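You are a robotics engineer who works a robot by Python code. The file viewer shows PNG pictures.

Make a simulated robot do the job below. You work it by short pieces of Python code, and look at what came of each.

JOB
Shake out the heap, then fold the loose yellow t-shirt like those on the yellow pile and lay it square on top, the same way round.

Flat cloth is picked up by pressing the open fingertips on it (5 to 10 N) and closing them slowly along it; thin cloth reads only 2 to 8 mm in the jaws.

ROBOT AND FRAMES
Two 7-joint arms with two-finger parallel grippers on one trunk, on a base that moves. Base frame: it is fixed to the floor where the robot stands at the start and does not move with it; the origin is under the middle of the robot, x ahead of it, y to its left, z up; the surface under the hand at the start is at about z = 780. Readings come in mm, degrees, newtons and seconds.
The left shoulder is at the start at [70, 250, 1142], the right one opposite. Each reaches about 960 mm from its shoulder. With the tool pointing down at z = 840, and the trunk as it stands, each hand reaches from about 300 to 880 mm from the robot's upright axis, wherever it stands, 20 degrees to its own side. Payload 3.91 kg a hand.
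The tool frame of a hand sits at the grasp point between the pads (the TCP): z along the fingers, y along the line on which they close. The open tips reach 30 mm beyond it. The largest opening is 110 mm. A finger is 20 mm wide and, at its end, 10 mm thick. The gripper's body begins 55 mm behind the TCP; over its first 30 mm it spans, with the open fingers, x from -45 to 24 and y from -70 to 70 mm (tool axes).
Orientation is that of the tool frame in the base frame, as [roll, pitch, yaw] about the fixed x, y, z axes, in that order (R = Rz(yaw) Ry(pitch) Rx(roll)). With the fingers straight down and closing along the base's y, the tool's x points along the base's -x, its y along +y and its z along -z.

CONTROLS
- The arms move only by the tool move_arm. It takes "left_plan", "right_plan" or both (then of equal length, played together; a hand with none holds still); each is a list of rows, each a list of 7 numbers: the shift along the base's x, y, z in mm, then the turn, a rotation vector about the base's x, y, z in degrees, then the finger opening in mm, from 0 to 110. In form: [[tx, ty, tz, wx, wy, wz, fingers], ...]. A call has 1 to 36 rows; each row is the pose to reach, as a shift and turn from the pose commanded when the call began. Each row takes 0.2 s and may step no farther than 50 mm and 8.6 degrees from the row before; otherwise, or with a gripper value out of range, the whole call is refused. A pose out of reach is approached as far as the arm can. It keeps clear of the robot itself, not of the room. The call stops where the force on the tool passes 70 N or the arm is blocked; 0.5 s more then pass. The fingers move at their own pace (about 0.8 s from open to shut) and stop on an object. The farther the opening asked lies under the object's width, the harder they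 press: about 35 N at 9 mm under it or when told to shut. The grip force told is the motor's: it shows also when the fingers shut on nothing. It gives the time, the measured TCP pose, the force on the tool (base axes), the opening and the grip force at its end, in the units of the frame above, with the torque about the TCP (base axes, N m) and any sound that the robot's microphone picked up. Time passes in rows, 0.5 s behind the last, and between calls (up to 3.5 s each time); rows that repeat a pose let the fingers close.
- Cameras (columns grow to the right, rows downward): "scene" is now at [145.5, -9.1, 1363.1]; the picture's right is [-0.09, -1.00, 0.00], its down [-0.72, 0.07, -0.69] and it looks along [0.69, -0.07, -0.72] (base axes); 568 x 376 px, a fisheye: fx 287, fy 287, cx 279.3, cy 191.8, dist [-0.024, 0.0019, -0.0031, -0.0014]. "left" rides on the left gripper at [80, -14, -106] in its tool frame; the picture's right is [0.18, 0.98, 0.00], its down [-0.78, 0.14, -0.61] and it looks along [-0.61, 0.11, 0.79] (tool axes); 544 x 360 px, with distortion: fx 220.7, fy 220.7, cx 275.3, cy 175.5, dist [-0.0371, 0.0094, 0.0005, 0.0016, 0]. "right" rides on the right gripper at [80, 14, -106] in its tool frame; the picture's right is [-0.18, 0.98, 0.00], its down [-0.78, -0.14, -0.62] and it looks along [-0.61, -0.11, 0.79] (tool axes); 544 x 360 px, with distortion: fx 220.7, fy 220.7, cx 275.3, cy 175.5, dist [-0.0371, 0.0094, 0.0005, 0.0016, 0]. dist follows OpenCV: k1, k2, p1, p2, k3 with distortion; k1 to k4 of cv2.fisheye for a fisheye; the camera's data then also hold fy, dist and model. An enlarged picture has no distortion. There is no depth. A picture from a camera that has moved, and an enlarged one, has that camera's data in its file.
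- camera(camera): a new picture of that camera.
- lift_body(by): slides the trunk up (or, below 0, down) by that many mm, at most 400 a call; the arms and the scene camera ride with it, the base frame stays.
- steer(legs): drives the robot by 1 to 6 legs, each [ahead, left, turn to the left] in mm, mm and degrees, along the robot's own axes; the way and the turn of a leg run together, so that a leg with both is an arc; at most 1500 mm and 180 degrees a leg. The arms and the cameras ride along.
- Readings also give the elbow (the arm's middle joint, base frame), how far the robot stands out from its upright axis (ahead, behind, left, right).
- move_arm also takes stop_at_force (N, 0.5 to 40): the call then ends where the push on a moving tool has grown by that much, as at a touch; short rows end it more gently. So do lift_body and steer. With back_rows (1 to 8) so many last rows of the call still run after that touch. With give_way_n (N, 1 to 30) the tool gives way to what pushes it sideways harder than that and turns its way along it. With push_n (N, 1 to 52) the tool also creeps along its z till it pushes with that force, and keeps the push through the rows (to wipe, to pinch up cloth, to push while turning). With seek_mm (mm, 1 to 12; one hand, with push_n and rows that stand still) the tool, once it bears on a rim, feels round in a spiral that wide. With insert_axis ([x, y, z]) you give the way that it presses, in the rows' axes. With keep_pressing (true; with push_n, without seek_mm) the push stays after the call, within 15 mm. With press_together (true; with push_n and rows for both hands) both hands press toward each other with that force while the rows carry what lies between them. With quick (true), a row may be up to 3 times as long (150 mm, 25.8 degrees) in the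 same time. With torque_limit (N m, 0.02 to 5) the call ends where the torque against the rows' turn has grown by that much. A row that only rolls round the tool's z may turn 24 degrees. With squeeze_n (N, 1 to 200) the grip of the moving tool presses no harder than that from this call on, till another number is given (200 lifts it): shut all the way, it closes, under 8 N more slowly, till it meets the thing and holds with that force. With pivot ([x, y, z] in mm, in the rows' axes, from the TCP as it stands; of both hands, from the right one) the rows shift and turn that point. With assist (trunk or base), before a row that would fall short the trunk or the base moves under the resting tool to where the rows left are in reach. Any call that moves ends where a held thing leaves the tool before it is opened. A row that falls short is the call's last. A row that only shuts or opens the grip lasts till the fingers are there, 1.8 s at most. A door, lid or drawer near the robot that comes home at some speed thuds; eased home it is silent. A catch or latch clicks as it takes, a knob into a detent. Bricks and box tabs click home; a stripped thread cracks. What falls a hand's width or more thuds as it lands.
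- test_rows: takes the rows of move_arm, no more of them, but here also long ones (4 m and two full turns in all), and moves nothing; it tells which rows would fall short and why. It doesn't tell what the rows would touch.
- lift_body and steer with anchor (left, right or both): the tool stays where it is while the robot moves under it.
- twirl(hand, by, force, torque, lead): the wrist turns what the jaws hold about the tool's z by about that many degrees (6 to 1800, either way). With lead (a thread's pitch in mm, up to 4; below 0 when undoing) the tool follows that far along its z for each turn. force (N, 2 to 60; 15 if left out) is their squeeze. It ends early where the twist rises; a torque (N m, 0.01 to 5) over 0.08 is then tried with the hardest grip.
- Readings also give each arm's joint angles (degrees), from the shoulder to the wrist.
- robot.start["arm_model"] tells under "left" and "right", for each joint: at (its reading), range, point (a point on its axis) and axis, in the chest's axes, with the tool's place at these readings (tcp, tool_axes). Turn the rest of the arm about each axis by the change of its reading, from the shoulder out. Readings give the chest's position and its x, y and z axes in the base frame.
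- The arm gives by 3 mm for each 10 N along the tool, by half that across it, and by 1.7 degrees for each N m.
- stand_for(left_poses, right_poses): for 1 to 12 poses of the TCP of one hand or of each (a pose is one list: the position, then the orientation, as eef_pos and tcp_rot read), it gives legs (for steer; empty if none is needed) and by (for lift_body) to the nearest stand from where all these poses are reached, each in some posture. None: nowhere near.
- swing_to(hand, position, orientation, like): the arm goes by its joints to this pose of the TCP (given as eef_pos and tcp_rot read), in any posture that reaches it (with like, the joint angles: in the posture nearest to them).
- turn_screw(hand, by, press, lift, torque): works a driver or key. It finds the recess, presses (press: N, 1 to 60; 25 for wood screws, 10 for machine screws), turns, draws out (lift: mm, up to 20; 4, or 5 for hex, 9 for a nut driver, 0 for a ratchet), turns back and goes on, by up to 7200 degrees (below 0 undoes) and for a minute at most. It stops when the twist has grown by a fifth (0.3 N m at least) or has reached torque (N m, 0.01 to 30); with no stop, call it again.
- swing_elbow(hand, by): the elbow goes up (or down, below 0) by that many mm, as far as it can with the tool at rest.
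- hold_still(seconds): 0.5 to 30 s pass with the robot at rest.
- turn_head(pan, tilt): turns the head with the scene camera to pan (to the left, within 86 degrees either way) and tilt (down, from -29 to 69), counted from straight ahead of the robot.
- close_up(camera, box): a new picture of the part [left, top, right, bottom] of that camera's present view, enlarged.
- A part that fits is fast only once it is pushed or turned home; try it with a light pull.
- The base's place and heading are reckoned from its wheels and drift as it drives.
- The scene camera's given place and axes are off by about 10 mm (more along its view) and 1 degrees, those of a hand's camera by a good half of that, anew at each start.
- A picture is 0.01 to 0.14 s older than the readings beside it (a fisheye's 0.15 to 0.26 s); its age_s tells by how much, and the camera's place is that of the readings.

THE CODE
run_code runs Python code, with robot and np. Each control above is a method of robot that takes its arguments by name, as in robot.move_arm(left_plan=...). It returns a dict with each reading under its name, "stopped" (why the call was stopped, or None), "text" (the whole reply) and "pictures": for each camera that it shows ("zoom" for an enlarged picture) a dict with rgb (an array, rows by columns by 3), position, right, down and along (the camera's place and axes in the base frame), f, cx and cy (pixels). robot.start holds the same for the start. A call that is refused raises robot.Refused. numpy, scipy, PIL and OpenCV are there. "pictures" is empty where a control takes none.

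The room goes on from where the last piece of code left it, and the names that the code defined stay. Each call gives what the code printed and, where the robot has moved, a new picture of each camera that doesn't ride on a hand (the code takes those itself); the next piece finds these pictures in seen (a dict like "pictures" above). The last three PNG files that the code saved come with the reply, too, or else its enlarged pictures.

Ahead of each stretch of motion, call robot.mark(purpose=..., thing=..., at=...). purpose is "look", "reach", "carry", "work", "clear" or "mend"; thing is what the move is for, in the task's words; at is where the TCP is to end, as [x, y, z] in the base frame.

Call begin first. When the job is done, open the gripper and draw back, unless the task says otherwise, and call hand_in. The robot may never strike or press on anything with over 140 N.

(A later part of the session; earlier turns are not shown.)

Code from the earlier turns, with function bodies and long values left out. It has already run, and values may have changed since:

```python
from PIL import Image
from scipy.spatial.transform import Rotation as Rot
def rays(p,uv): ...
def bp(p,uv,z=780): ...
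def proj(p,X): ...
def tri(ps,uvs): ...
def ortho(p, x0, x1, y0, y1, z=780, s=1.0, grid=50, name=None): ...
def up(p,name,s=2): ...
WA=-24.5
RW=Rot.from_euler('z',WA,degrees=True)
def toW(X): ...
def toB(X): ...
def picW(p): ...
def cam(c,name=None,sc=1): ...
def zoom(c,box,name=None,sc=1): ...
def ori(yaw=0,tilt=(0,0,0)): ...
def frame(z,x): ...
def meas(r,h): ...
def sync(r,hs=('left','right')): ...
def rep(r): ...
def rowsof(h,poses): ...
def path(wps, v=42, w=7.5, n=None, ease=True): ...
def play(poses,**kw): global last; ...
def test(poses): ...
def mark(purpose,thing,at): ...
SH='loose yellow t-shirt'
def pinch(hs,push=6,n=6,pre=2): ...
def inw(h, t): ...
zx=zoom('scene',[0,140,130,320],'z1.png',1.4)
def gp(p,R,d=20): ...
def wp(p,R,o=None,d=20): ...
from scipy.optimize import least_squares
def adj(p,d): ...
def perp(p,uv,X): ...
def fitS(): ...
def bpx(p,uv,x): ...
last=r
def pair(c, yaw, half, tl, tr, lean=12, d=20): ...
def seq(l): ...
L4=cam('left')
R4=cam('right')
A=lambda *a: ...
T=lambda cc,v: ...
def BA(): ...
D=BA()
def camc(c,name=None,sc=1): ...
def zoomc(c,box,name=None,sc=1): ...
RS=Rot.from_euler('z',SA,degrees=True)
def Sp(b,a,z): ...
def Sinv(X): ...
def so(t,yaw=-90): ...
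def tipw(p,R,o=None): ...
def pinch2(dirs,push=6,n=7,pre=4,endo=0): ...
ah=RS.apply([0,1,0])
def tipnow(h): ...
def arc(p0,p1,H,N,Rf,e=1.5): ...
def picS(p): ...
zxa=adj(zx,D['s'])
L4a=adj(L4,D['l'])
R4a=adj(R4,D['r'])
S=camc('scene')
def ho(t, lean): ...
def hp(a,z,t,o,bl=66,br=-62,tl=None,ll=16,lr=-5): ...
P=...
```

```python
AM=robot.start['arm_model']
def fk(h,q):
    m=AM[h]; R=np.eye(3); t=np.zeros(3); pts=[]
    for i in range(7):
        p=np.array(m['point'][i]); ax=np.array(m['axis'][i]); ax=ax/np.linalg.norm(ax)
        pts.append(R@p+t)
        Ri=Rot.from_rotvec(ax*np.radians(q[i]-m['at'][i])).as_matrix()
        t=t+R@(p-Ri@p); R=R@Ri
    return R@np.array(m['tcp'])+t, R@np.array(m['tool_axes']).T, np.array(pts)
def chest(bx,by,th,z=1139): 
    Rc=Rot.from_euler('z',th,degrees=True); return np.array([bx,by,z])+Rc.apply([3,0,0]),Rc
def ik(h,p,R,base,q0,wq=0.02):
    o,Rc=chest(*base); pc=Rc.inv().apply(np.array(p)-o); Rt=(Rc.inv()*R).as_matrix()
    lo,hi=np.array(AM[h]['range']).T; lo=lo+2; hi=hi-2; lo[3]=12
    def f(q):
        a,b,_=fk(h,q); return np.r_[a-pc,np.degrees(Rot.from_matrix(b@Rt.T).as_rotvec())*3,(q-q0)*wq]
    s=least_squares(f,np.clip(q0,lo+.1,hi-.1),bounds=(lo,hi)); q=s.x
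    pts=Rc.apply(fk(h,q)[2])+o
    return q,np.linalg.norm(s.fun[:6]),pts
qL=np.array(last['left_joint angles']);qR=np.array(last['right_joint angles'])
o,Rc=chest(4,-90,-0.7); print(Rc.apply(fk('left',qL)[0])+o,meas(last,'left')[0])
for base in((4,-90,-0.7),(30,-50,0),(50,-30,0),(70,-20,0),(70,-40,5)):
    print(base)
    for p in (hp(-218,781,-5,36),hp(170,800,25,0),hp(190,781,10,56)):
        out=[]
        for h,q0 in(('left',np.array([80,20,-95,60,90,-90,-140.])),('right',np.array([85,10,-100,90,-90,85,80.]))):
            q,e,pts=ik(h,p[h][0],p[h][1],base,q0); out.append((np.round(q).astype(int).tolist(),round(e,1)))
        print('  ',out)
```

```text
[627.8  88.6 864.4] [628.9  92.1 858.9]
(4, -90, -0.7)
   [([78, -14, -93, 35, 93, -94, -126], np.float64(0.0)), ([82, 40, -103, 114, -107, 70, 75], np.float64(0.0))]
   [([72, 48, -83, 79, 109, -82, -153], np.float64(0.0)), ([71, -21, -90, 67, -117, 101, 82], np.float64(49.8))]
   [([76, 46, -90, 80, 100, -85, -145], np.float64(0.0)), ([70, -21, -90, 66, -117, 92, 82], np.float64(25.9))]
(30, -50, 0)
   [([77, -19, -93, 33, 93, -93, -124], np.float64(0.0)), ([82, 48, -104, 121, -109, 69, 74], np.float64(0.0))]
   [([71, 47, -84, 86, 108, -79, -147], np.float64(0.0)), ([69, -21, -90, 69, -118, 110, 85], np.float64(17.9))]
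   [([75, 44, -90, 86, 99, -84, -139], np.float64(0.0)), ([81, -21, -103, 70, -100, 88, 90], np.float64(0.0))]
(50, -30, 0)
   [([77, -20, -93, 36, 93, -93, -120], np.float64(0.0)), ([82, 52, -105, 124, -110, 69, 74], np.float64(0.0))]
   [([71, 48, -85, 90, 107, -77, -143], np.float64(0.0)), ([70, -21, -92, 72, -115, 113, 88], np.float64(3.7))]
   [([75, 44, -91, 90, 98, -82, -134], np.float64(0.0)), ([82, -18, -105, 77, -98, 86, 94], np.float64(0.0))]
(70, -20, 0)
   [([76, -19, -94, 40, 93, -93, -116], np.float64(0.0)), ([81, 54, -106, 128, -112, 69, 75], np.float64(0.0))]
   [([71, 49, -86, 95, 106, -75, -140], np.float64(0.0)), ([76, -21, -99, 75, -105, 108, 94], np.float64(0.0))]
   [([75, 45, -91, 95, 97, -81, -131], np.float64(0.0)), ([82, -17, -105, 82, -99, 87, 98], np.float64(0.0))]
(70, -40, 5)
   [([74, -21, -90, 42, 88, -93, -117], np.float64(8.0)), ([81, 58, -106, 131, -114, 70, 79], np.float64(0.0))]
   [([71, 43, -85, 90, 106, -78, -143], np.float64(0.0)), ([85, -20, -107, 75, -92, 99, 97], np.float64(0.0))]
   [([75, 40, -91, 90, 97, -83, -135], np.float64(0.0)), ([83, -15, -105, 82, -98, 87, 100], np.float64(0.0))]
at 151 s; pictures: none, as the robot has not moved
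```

```python
def po(t,lean,yaw=1.5):  # at the pile: camera toward robot; t>0 fingers point right; lean>0: wrist toward robot
    return Rot.from_euler('z',yaw,degrees=True)*Rot.from_euler('x',-t,degrees=True)*Rot.from_euler('y',-lean,degrees=True)*ori(0)
def lidd(pts):
    seg=np.vstack([np.linspace(pts[3],pts[5],30),np.linspace(pts[1],pts[3],10)])
    d=[]
    for lo,hi in(([558,447,850],[568,800,1035]),([558,508,780],[568,800,1125])):
        d.append(np.linalg.norm(seg-np.clip(seg,lo,hi),axis=1).min())
    return min(d)
for base in((60,0,35),(80,0,35),(80,20,35),(100,20,30),(100,0,40),(110,20,35),(110,40,30),(120,0,30),(90,40,40)):
    out=[]
    for y,z,t in((180,1060,0),(340,850,20),(380,850,20)):
        pl=tipw([708,y,z],po(t,18));pr=tipw([836,y,z],po(t,-3))
        ql,el,ptl=ik('left',pl[0],pl[1],base,np.array([80,20,-95,60,90,-90,20.]))
        qr,er,ptr=ik('right',pr[0],pr[1],base,np.array([80,10,-95,60,-90,85,-100.]))
        out.append((round(el),round(er),int(ql[1]),int(ql[3]),int(qr[1]),int(qr[3]),int(qr[5]),int(lidd(ptl))))
    print(base,out)
```

```text
(60, 0, 35) [(0, 0, -10, 61, 31, 56, 103, 246), (0, 40, 6, 58, -4, 12, 90, 23), (0, 59, 8, 54, -6, 12, 86, 14)]
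(80, 0, 35) [(0, 0, -7, 67, 33, 62, 103, 231), (0, 30, 10, 64, -5, 12, 93, 20), (0, 50, 11, 61, -7, 12, 88, 14)]
(80, 20, 35) [(0, 0, -9, 66, 36, 65, 103, 225), (0, 21, 9, 65, -4, 12, 95, 17), (0, 40, 11, 62, -6, 12, 90, 13)]
(100, 20, 30) [(0, 0, -1, 77, 29, 64, 102, 191), (0, 26, 19, 77, -10, 12, 94, 13), (0, 46, 22, 74, -12, 12, 89, 13)]
(100, 0, 40) [(0, 0, -12, 67, 43, 73, 103, 234), (0, 6, 5, 63, 0, 12, 99, 21), (0, 26, 6, 59, -2, 12, 94, 13)]
(110, 20, 35) [(0, 0, -6, 74, 38, 72, 103, 202), (0, 7, 13, 74, -5, 12, 98, 13), (0, 26, 15, 71, -7, 12, 94, 13)]
(110, 40, 30) [(0, 0, -2, 78, 33, 69, 102, 178), (0, 12, 19, 80, -9, 12, 97, 12), (0, 32, 22, 78, -11, 12, 93, 13)]
(120, 0, 30) [(0, 0, 3, 82, 27, 66, 102, 184), (0, 27, 23, 80, -12, 12, 94, 13), (0, 47, 25, 78, -14, 12, 89, 13)]
(90, 40, 40) [(0, 0, -17, 62, 48, 76, 104, 231), (0, 0, 2, 63, 9, 27, 100, 17), (0, 11, 3, 60, 0, 12, 97, 13)]
at 151 s; pictures: none, as the robot has not moved
```

```python
for base in((80,-20,40,1139),(100,-20,42,1139),(110,-40,45,1139),(110,-20,42,1180),(120,-20,42,1200),(120,-50,48,1180),(130,-30,45,1220)):
    out=[]
    for y,z,tl,tr in((180,1060,0,0),(340,850,0,5),(370,850,0,5)):
        pl=tipw([708,y,z],po(tl,18));pr=tipw([836,y,z],po(tr,-3))
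        ql,el,ptl=ik('left',pl[0],pl[1],base,np.array([85,10,-95,60,90,-90,20.]))
        qr,er,ptr=ik('right',pr[0],pr[1],base,np.array([80,10,-95,60,-90,85,-100.]))
        out.append((round(el),round(er),int(ql[1]),int(ql[3]),int(qr[1]),int(qr[3]),int(qr[5]),int(lidd(ptl))))
    print(base,out)
```

```text
(80, -20, 40, 1139) [(0, 0, -12, 61, 39, 65, 103, 256), (0, 0, 0, 60, 4, 17, 90, 84), (0, 12, 1, 59, 0, 12, 87, 64)]
(100, -20, 42, 1139) [(0, 0, -12, 65, 43, 72, 103, 249), (0, 0, 0, 64, 14, 36, 89, 82), (0, 0, 1, 62, 5, 19, 90, 62)]
(110, -40, 45, 1139) [(0, 0, -13, 65, 46, 75, 103, 259), (0, 0, -2, 62, 18, 39, 89, 88), (0, 0, 0, 59, 9, 25, 89, 67)]
(110, -20, 42, 1180) [(0, 0, -11, 70, 45, 76, 100, 244), (0, 0, 0, 65, 14, 37, 86, 83), (0, 0, 2, 63, 6, 22, 86, 64)]
(120, -20, 42, 1200) [(0, 0, -9, 73, 46, 79, 98, 240), (0, 0, 1, 67, 15, 39, 84, 83), (0, 0, 3, 65, 7, 25, 85, 65)]
(120, -50, 48, 1180) [(0, 0, -14, 66, 51, 80, 100, 268), (0, 0, -5, 58, 22, 43, 86, 95), (0, 0, -4, 55, 14, 31, 86, 74)]
(130, -30, 45, 1220) [(0, 0, -11, 73, 50, 83, 96, 249), (0, 0, 0, 64, 19, 43, 83, 89), (0, 0, 0, 62, 12, 32, 83, 70)]
at 151 s; pictures: none, as the robot has not moved
```

```python
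sync(last)
off=np.array([55.,55,0])
pre=hp(-218,850,-5,36)
P=path(seq([{'left':tipw(Sp(60,-70,885),so(-10,-135),20),'right':tipw(Sp(-90,-250,870),so(0,-140),36)},{h:(pre[h][0]-off,pre[h][1],36) for h in pre}]))
r=test(P)
if 'every row' in r['text']:
    mark('reach',SH,pre['left'][0])
    play(P)
    r=robot.steer(legs=[[55,55,0]]); last=r; sync(r); rep(r)
    print(toW(r['robot x, y, heading'][:2]+[0]),r['robot x, y, heading'][2]-WA)
    L=camc('left','l.png',1.5);R=camc('right','r.png',1.5)
    zs=zoomc('scene',[120,180,380,376])
    o1=ortho(picS(zs),-130,130,-280,240,z=785,s=2,grid=20)
    o2=np.hstack([ortho(picS(p),-130,130,-340,-80,z=785,s=2,grid=20) for p in(L,R)])
    Image.fromarray(np.vstack([o1,o2])).save('o1.png')
```

```text
14 rows; every row is in reach
t 154.5 stopped None
left [ 587.  -271.9  879.1] z [-0.28, 0.07, -0.96] x [0.96, 0.07, -0.28] F [-1.2  0.8 -0.7] open 34.5 g 0.1 q [84, -15, -94, 47, 100, -96, -114] elb [ 451.1   35.2 1101.1]
right [ 448.1 -278.9  879.7] z [0.08, 0.09, -0.99] x [1.0, 0.04, 0.08] F [ 0.3 -0.2  0. ] open 35.5 g 0.0 q [89, 52, -102, 129, -102, 74, 75] elb [ 328.2 -644.7 1134.8]
  > left joints allow a turn about the tool's z of: [50.0, -290.0]
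  > right joints allow a turn about the tool's z of: [100.0, -250.0]
t 156.1 stopped None
left [ 642.2 -217.6  878.7] z [-0.28, 0.07, -0.96] x [0.96, 0.07, -0.28] F [-0.8  0.4 -0.9] open 34.5 g 0.1 q [84, -15, -94, 47, 100, -95, -114] elb [ 507.3   90.4 1100.9]
right [ 503.7 -224.1  879.8] z [0.08, 0.09, -0.99] x [1.0, 0.04, 0.08] F [-0.1 -0.  -0.3] open 35.5 g 0.0 q [89, 52, -102, 129, -102, 74, 75] elb [ 384.4 -589.7 1135. ]
[ 58.6 -32.    0. ] -0.5
at 156 s; pictures: scene, l.png, r.png, o1.png
```

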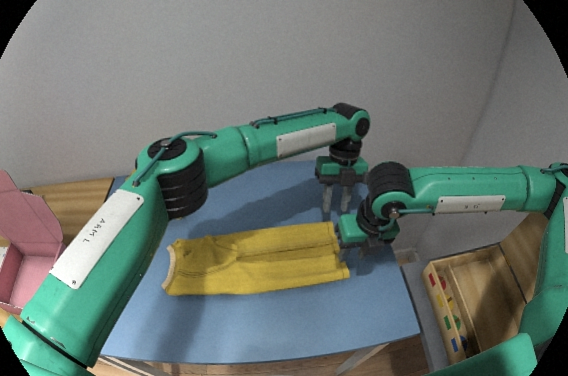

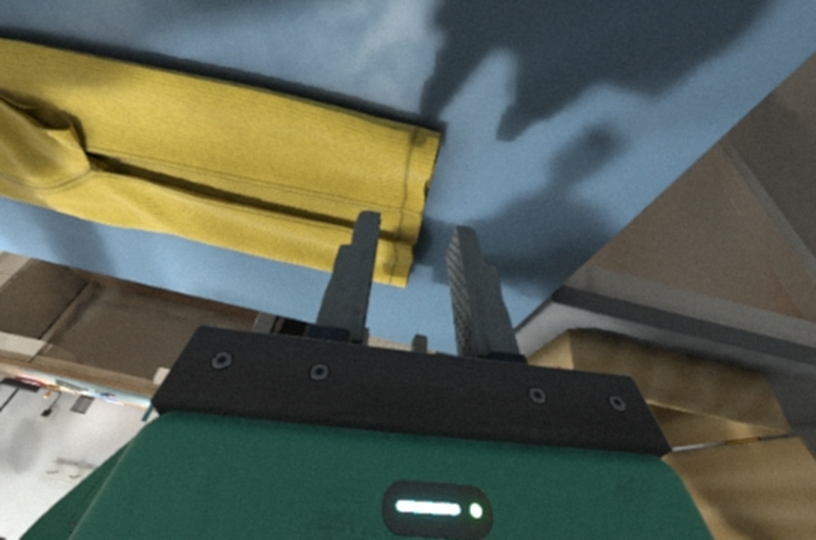

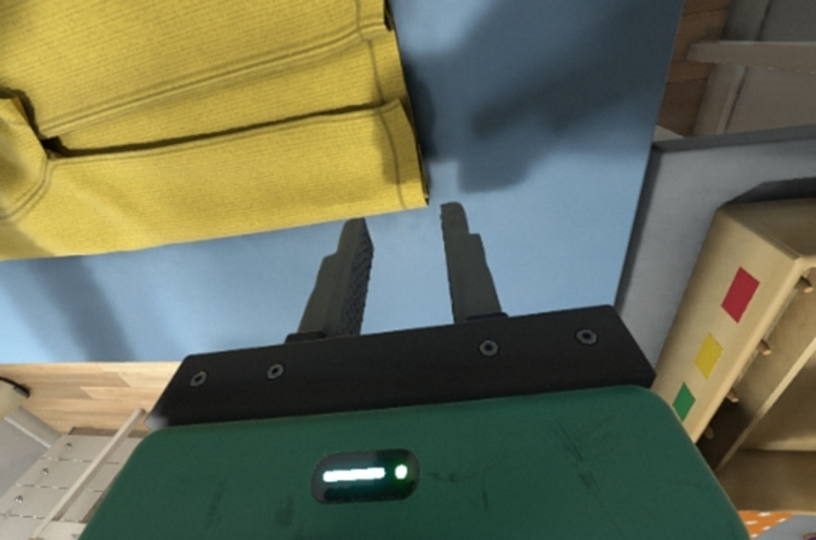

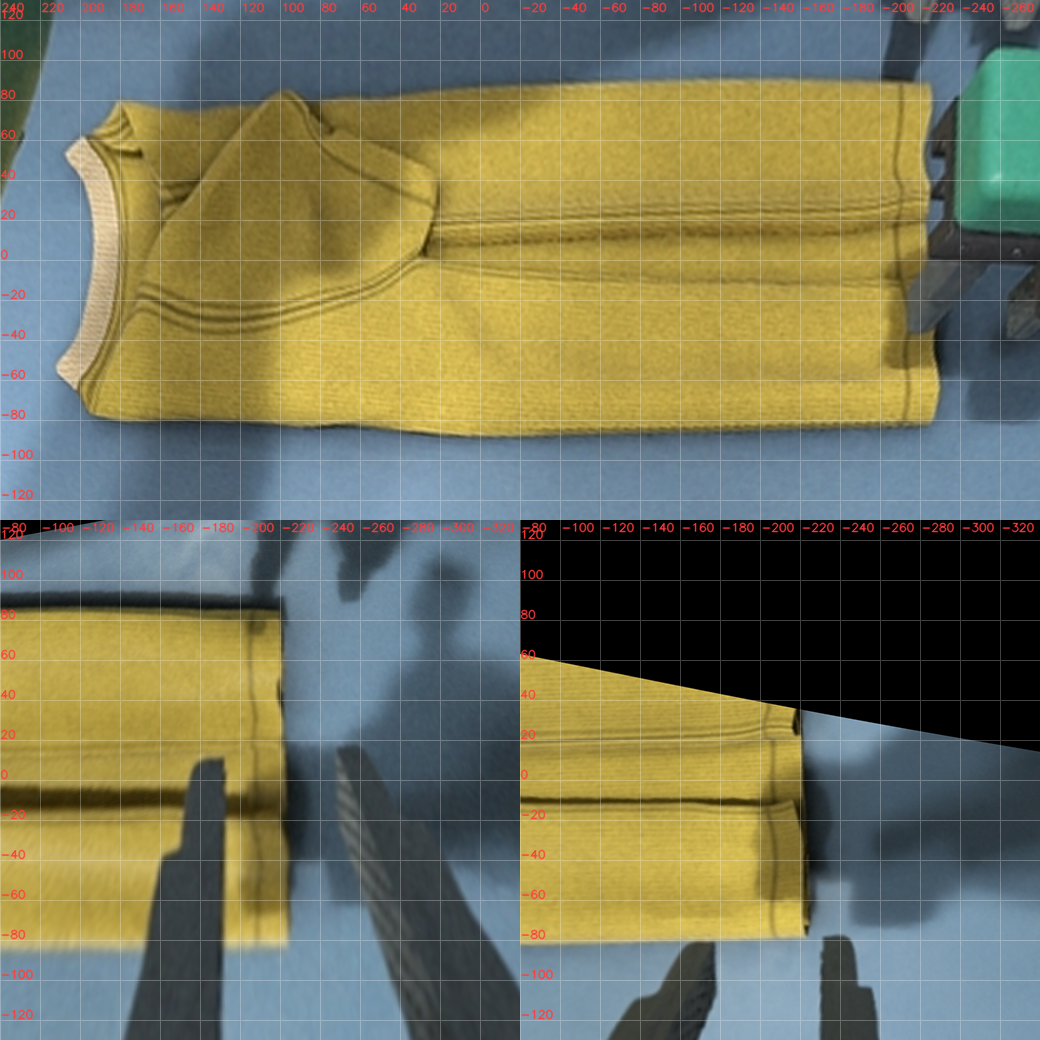

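```python
mark('work',SH,Sp(66,-200,812))
play(path({'left':[tipw(Sp(65,-215,792),ho(-5,16),36)],'right':[tipw(Sp(-60,-217,790),ho(-5,-5),36)]},v=25))
r=pinch2({'left':ah,'right':ah},n=6)
L=camc('left','l.png',1.5);R=camc('right','r.png',1.5)
print(Sinv(tipnow('left')),Sinv(tipnow('right')))
```

```text
t 158.2 stopped None
left [ 641.4 -211.4  821.3] z [-0.28, 0.07, -0.96] x [0.96, 0.08, -0.28] F [-1.   1.  -1.1] open 34.5 g 0.1 q [79, -15, -95, 45, 96, -92, -115] elb [ 502.5   89.2 1066.9]
right [ 505.4 -220.9  819.7] z [0.08, 0.09, -0.99] x [1.0, 0.04, 0.09] F [ 0.1 -0.   0. ] open 35.5 g 0.0 q [83, 50, -105, 126, -110, 70, 76] elb [ 389.7 -581.9 1103. ]
  > left joints allow a turn about the tool's z of: [50.0, -290.0]
  > right joints allow a turn about the tool's z of: [100.0, -260.0]
t 160.8 stopped None
left [ 636.1 -196.2  810.2] z [-0.28, 0.07, -0.96] x [0.96, 0.07, -0.27] F [-1.5 -1.1  7.3] open 3.9 g 32.3 q [78, -12, -95, 50, 95, -91, -114] elb [ 507.   110.3 1059.2]
right [ 505.1 -204.7  813.1] z [0.08, 0.09, -0.99] x [1.0, 0.05, 0.09] F [ 0.5 -1.   5.1] open 3.6 g 35.0 q [82, 48, -104, 125, -111, 71, 78] elb [ 401.6 -569.5 1095.2]
  > left joints allow a turn about the tool's z of: [50.0, -290.0]
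  > right joints allow a turn about the tool's z of: [100.0, -260.0]
[  61.6 -197.6  781.5] [ -59.  -199.1  783.3]
at 161 s; pictures: scene, l.png, r.png
```

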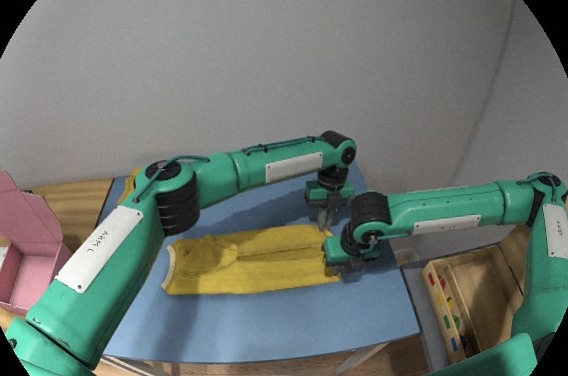

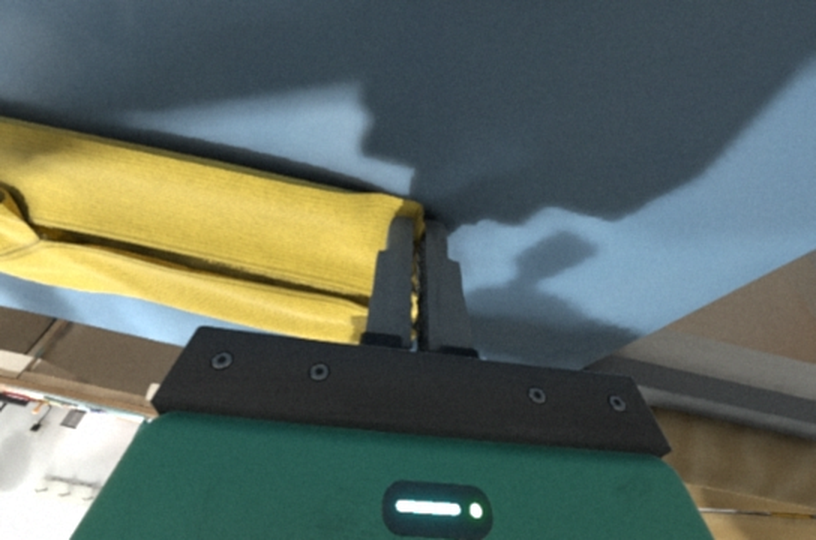

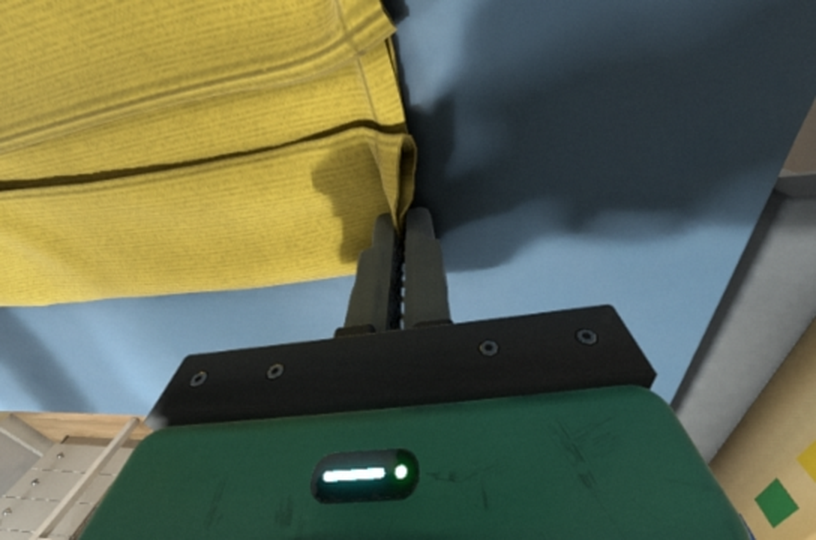

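```python
l0,r0=tipnow('left'),tipnow('right'); sl,sr=Sinv(l0),Sinv(r0)
P={'left':arc(l0,Sp(sl[0]-3,164,803),160,20,lambda s:ho(-5+25*s,16),e=1.6),
   'right':arc(r0,Sp(sr[0]-5,168,803),160,20,lambda s:ho(-5+25*s,-5),e=1.6)}
r=test(P)
if 'every row' in r['text']:
    mark('work',SH,P['left'][-1][0])
    play(P)
    L=camc('left','l.png',1.5);R=camc('right','r.png',1.5)
    zs=zoomc('scene',[120,180,320,340],'z1.png',1.5)
```

```text
20 rows; every row is in reach
t 166.0 stopped None
left [614.4 178.2 827.2] z [-0.26, -0.34, -0.9] x [0.97, -0.04, -0.26] F [-1.7  0.8  0.1] open 3.8 g 31.5 q [70, 48, -82, 95, 101, -80, -136] elb [ 396.8  499.5 1046.8]
right [480.1 174.4 829.1] z [0.1, -0.34, -0.94] x [0.99, 0.08, 0.08] F [0.6 0.2 0.8] open 3.6 g 34.8 q [86, -22, -108, 76, -93, 94, 95] elb [ 488.5 -116.8 1114.2]
  > left joints allow a turn about the tool's z of: [30.0, -310.0]
  > right joints allow a turn about the tool's z of: [80.0, -260.0]
at 166 s; pictures: scene, l.png, r.png, z1.png
```

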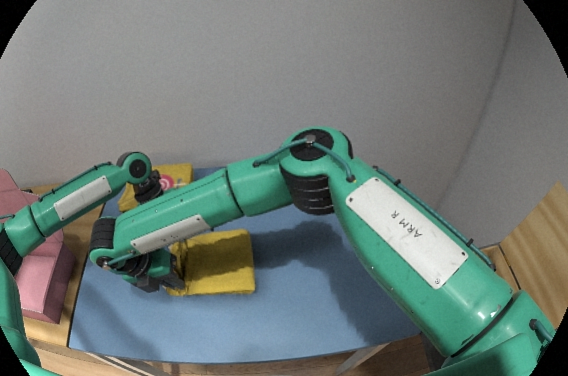

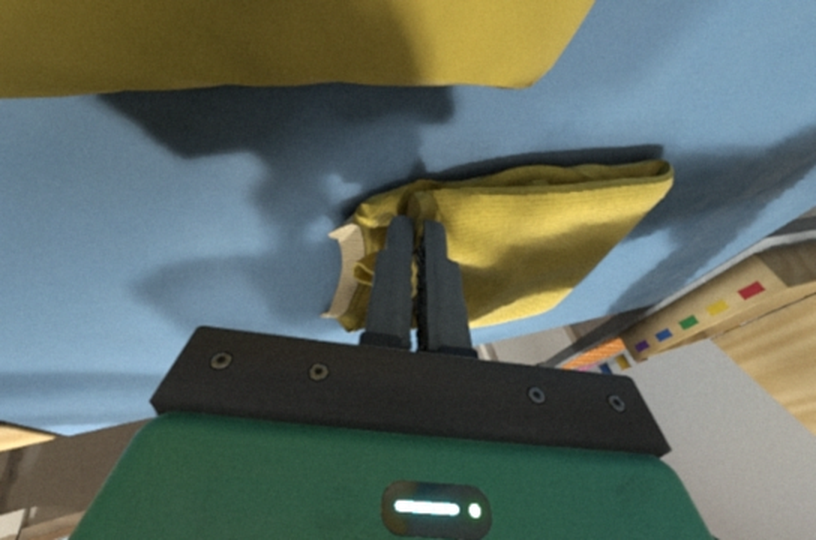

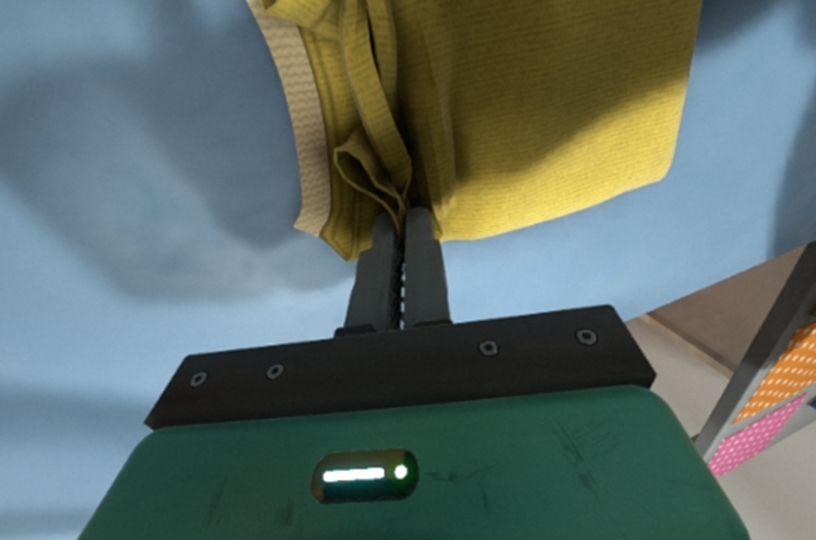

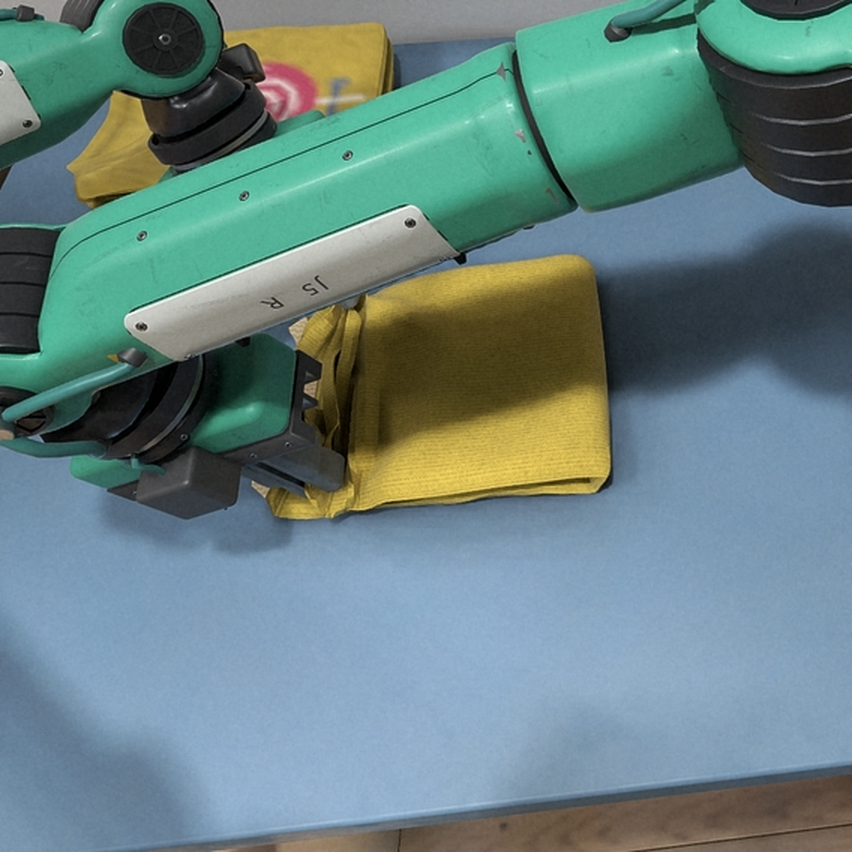

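```python
o=np.vstack([ortho(picS(p),-120,120,-60,240,z=790,s=2.2,grid=20) for p in(zs,R)])
o=np.hstack([o,np.vstack([ortho(picS(L),-120,120,-60,240,z=790,s=2.2,grid=20)]*2)])
Image.fromarray(o).save('o1.png')
z7_=zoomc('right',[140,0,330,190],'z2.png',1.7)
z8_=zoomc('left',[200,90,460,230],'z3.png',1.7)
```

```text
at 166 s; pictures: o1.png, z2.png, z3.png
```

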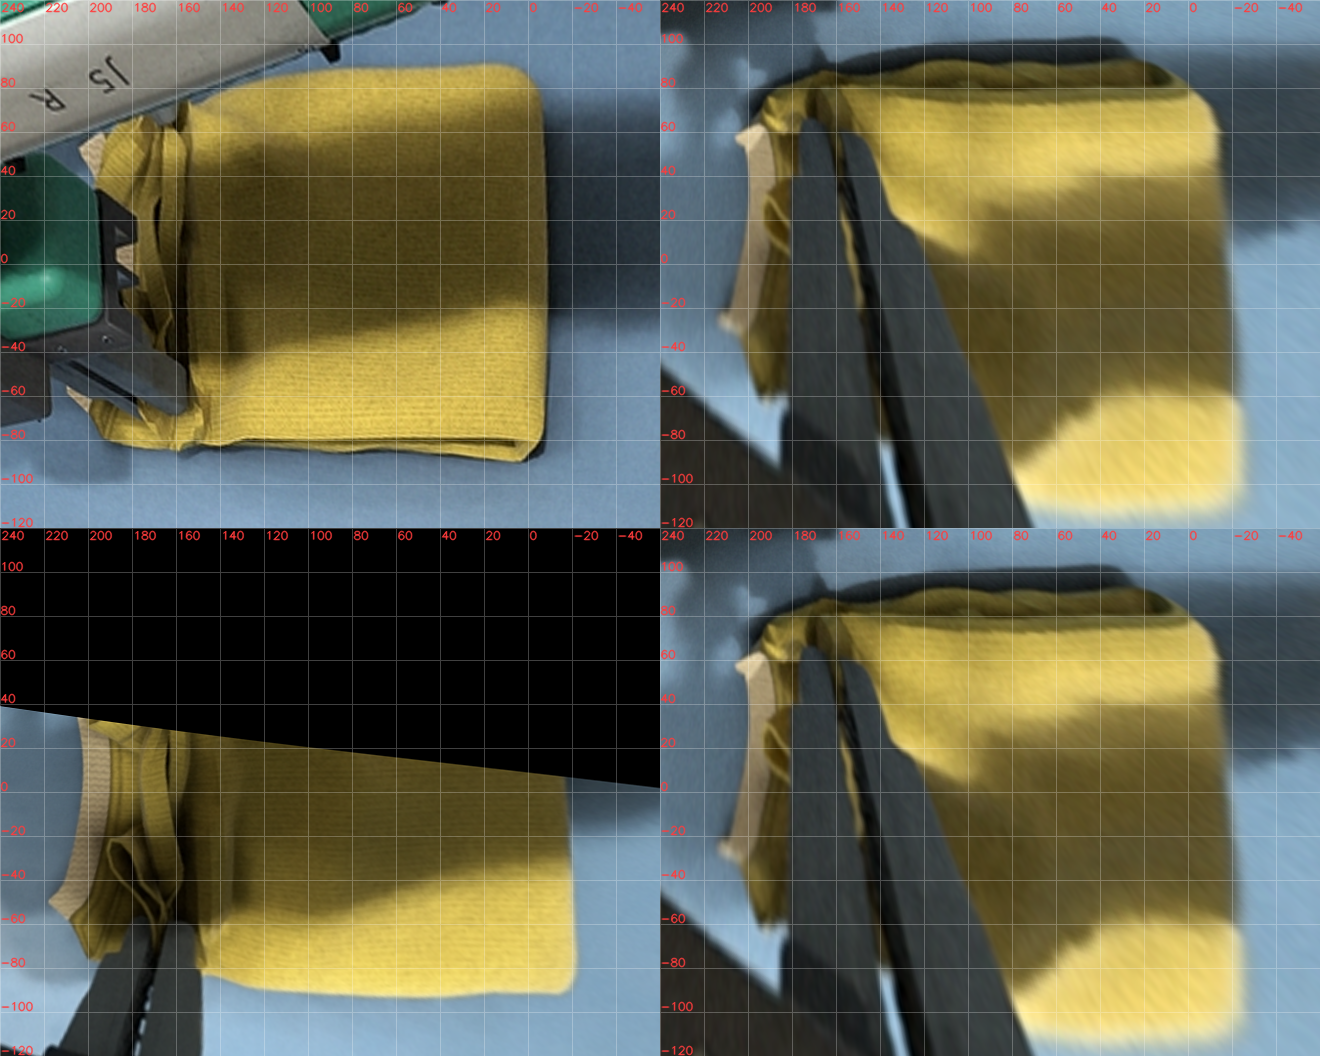

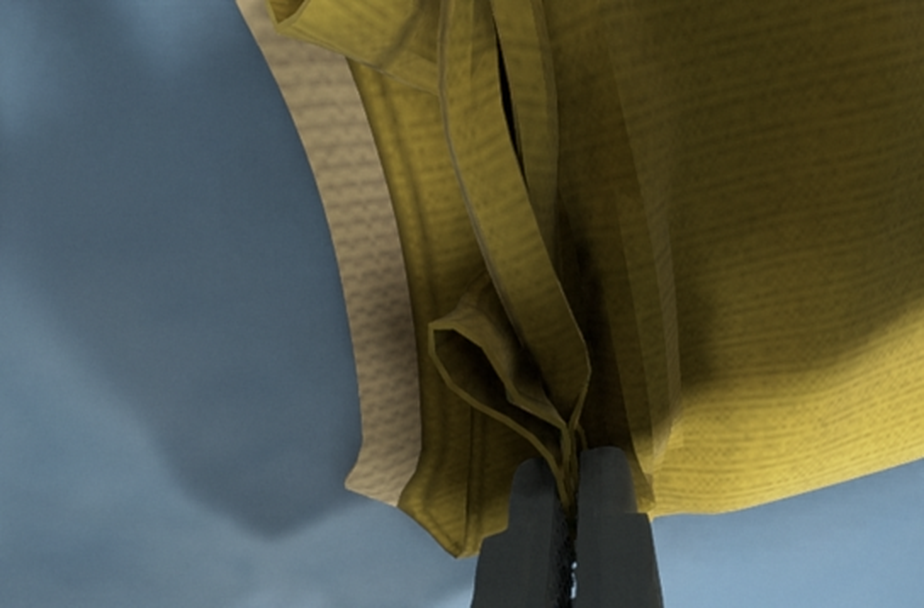

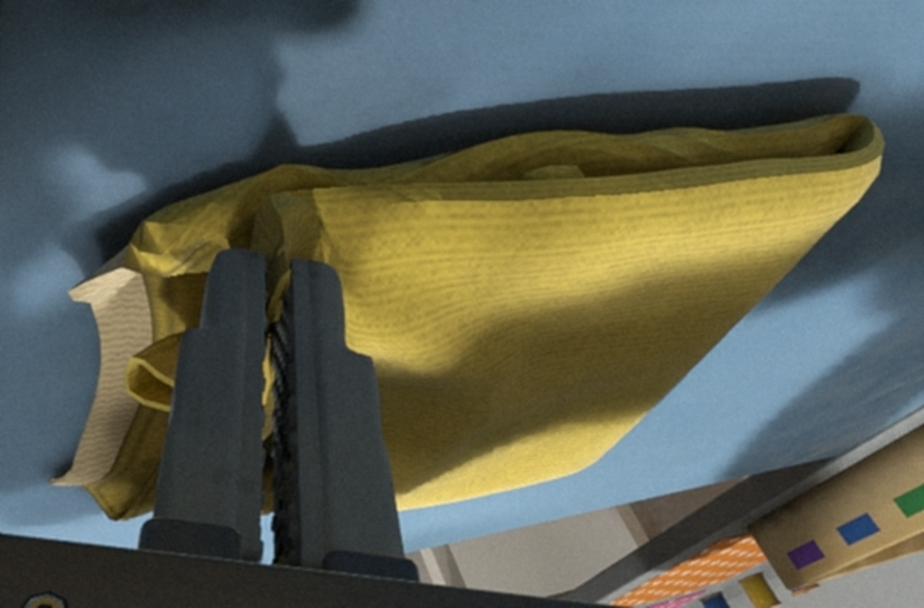

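```python
sync(last)
tl,tr=Sinv(tipnow('left')),Sinv(tipnow('right')); print(tl,tr)
P={'left':[],'right':[]}
for f,o,z,t in((0.2,12,803,18),(0.45,26,805,15),(0.75,42,807,11),(1,56,808,8),(1,56,806,8)):
    P['left'].append(tipw(Sp(tl[0]+(65-tl[0])*f,tl[1]+(185-tl[1])*f,z),ho(t,16),o))
    P['right'].append(tipw(Sp(tr[0]+(-67-tr[0])*f,tr[1]+(189-tr[1])*f,z),ho(t,-5),o))
r=test(P)
if 'every row' in r['text']:
    mark('reach',SH,P['left'][-1][0])
    play(P)
    z7_=zoomc('right',[150,0,400,200],'z2.png',1.7)
    z8_=zoomc('left',[180,90,440,240],'z3.png',1.7)
    zs=zoomc('scene',[130,200,270,320],'z1.png',1.5)
```

```text
[ 59.4 165.  800.1] [-64.1 167.8 801. ]
5 rows; every row is in reach
t 167.5 stopped None
left [618.9 192.4 835. ] z [-0.28, -0.15, -0.95] x [0.96, 0.01, -0.28] F [-1.5  0.7 -0.7] open 56.0 g 0.2 q [74, 46, -85, 95, 96, -88, -130] elb [ 414.6  486.7 1061.9]
right [476.2 190.1 835.3] z [0.09, -0.14, -0.99] x [0.99, 0.06, 0.09] F [0.1 0.4 0.4] open 55.9 g 0.1 q [86, -18, -104, 82, -96, 85, 98] elb [ 499.7 -143.6 1110.9]
  > left joints allow a turn about the tool's z of: [40.0, -300.0]
  > right joints allow a turn about the tool's z of: [70.0, -270.0]
at 168 s; pictures: scene, z2.png, z3.png, z1.png
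```

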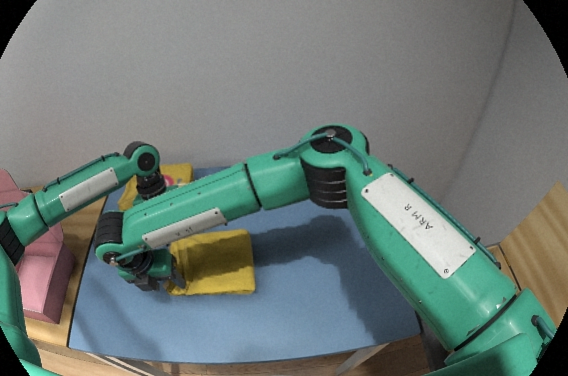

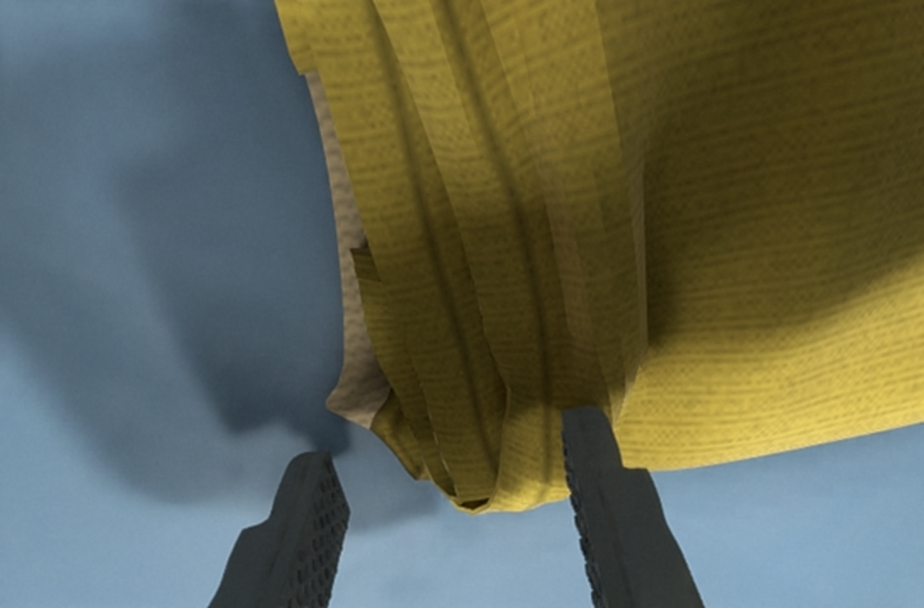

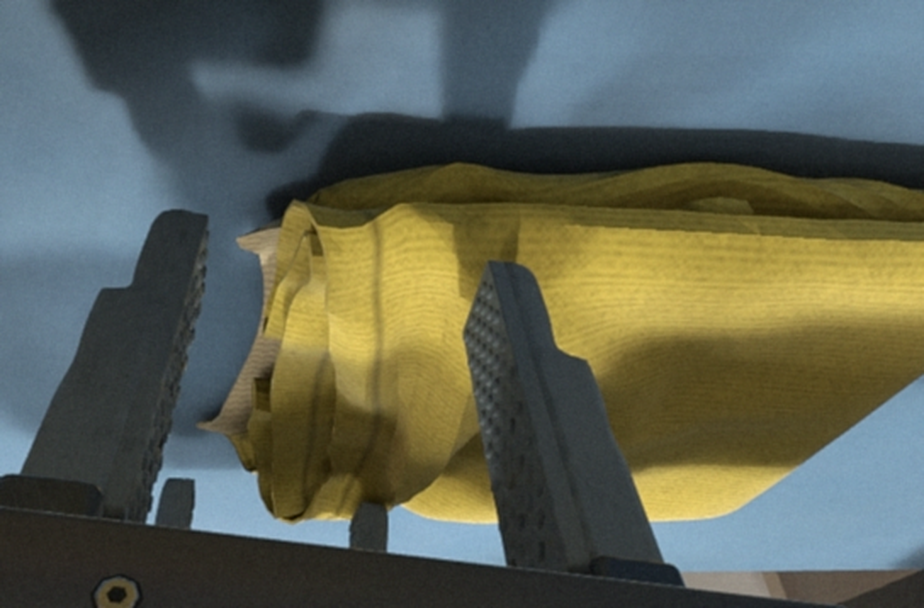

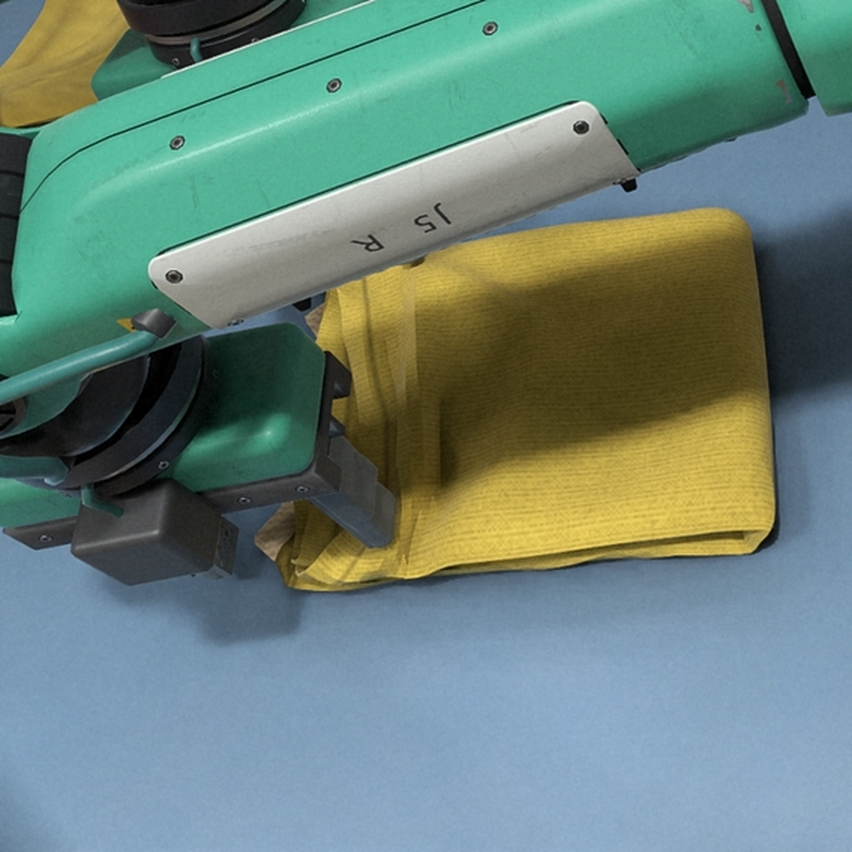

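```python
mark('work',SH,Sp(66,160,815))
play(path({'left':[tipw(Sp(65,183,794),ho(8,16),60)],'right':[tipw(Sp(-66,186,792),ho(8,-5),60)]},v=8))
r=pinch2({'left':-ah,'right':-ah},push=7,n=9,pre=5)
z7_=zoomc('right',[150,0,400,200],'z2.png',1.7)
z8_=zoomc('left',[180,90,440,240],'z3.png',1.7)
zs=zoomc('scene',[130,200,270,320],'z1.png',1.5)
print(Sinv(tipnow('left')),Sinv(tipnow('right')))
```

```text
t 168.3 stopped None
left [619.2 190.  822.4] z [-0.28, -0.15, -0.95] x [0.96, 0.01, -0.28] F [-0.9  0.8 -0.7] open 60.1 g 0.1 q [73, 45, -86, 94, 95, -87, -130] elb [ 415.   483.5 1055.9]
right [478.  186.8 821. ] z [0.09, -0.14, -0.99] x [0.99, 0.06, 0.09] F [ 0.2 -0.   0.2] open 59.9 g 0.1 q [85, -18, -106, 82, -97, 84, 98] elb [ 499.2 -144.8 1103.9]
  > left joints allow a turn about the tool's z of: [40.0, -300.0]
  > right joints allow a turn about the tool's z of: [70.0, -270.0]
t 171.7 stopped None
left [616.7 160.5 809.8] z [-0.28, -0.15, -0.95] x [0.96, 0.01, -0.28] F [-0.7  2.9  7.1] open 4.7 g 23.9 q [71, 42, -86, 93, 93, -86, -127] elb [ 427.7  465.4 1044.1]
right [478.8 159.6 817. ] z [0.09, -0.14, -0.99] x [0.99, 0.07, 0.09] F [-0.7  1.5  7. ] open 7.7 g 24.6 q [85, -14, -106, 86, -98, 84, 98] elb [ 507.3 -169.8 1104.9]
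  > left joints allow a turn about the tool's z of: [40.0, -300.0]
  > right joints allow a turn about the tool's z of: [70.0, -270.0]
[ 60.5 153.1 781.3] [-66.1 159.2 787.4]
at 172 s; pictures: scene, z2.png, z3.png, z1.png
```

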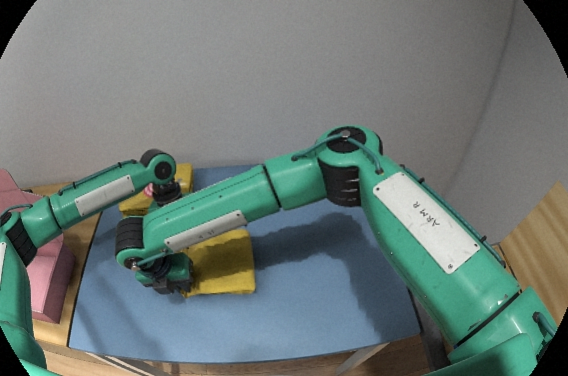

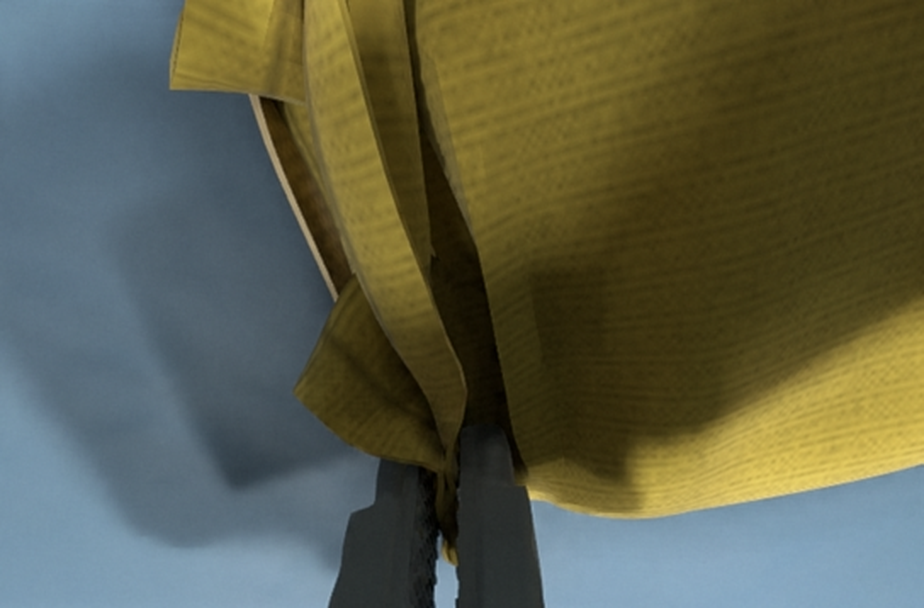

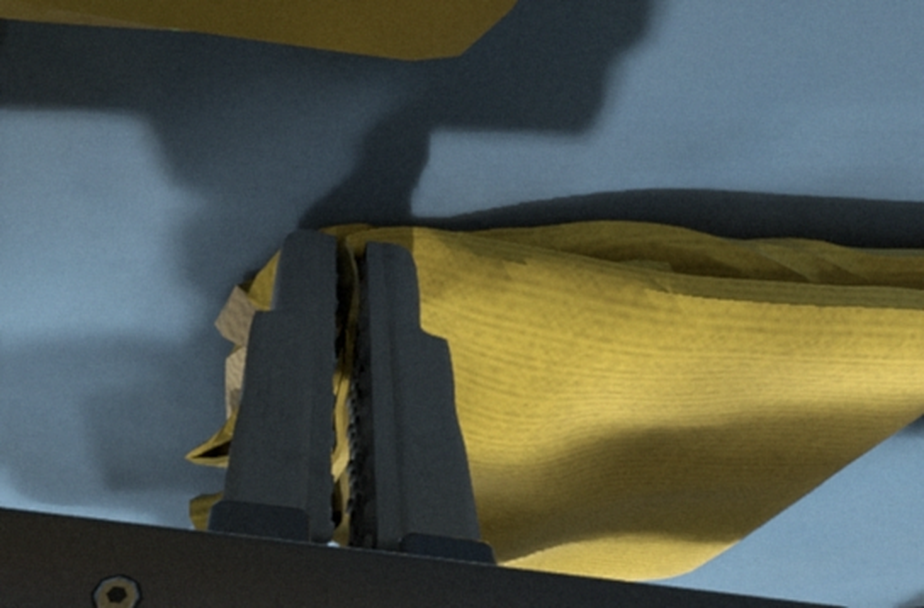

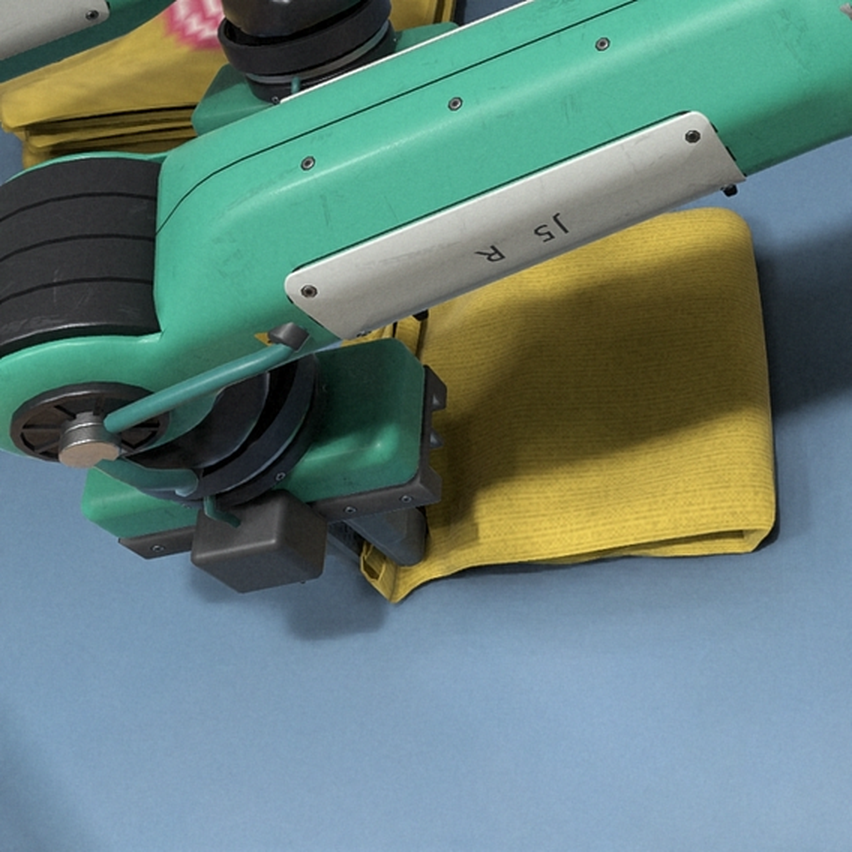

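```python
tl,tr=Sinv(tipnow('left')),Sinv(tipnow('right'))
mark('carry',SH,Sp(0,135,870))
P=path({'left':[tipw(Sp(tl[0],tl[1]-14,835),ho(8,16),0)],'right':[tipw(Sp(tr[0],tr[1]-14,839),ho(8,-5),0)]},v=16)
play(P)
z7_=zoomc('right',[150,0,400,200],'z2.png',1.7)
z8_=zoomc('left',[180,60,440,240],'z3.png',1.7)
zs=zoomc('scene',[130,200,270,320],'z1.png',1.5)
```

```text
t 173.3 stopped None
left [617.2 146.8 861.4] z [-0.27, -0.15, -0.95] x [0.96, 0.01, -0.27] F [-1.4  0.8 -0.8] open 4.5 g 23.3 q [75, 41, -83, 96, 96, -90, -124] elb [ 434.   463.6 1062. ]
right [480.6 144.2 865.7] z [0.1, -0.13, -0.99] x [0.99, 0.06, 0.09] F [0.3 0.  0.2] open 7.4 g 23.2 q [89, -11, -102, 91, -95, 86, 100] elb [ 515.2 -189.6 1133.9]
  > left joints allow a turn about the tool's z of: [40.0, -300.0]
  > right joints allow a turn about the tool's z of: [70.0, -270.0]
at 173 s; pictures: scene, z2.png, z3.png, z1.png
```

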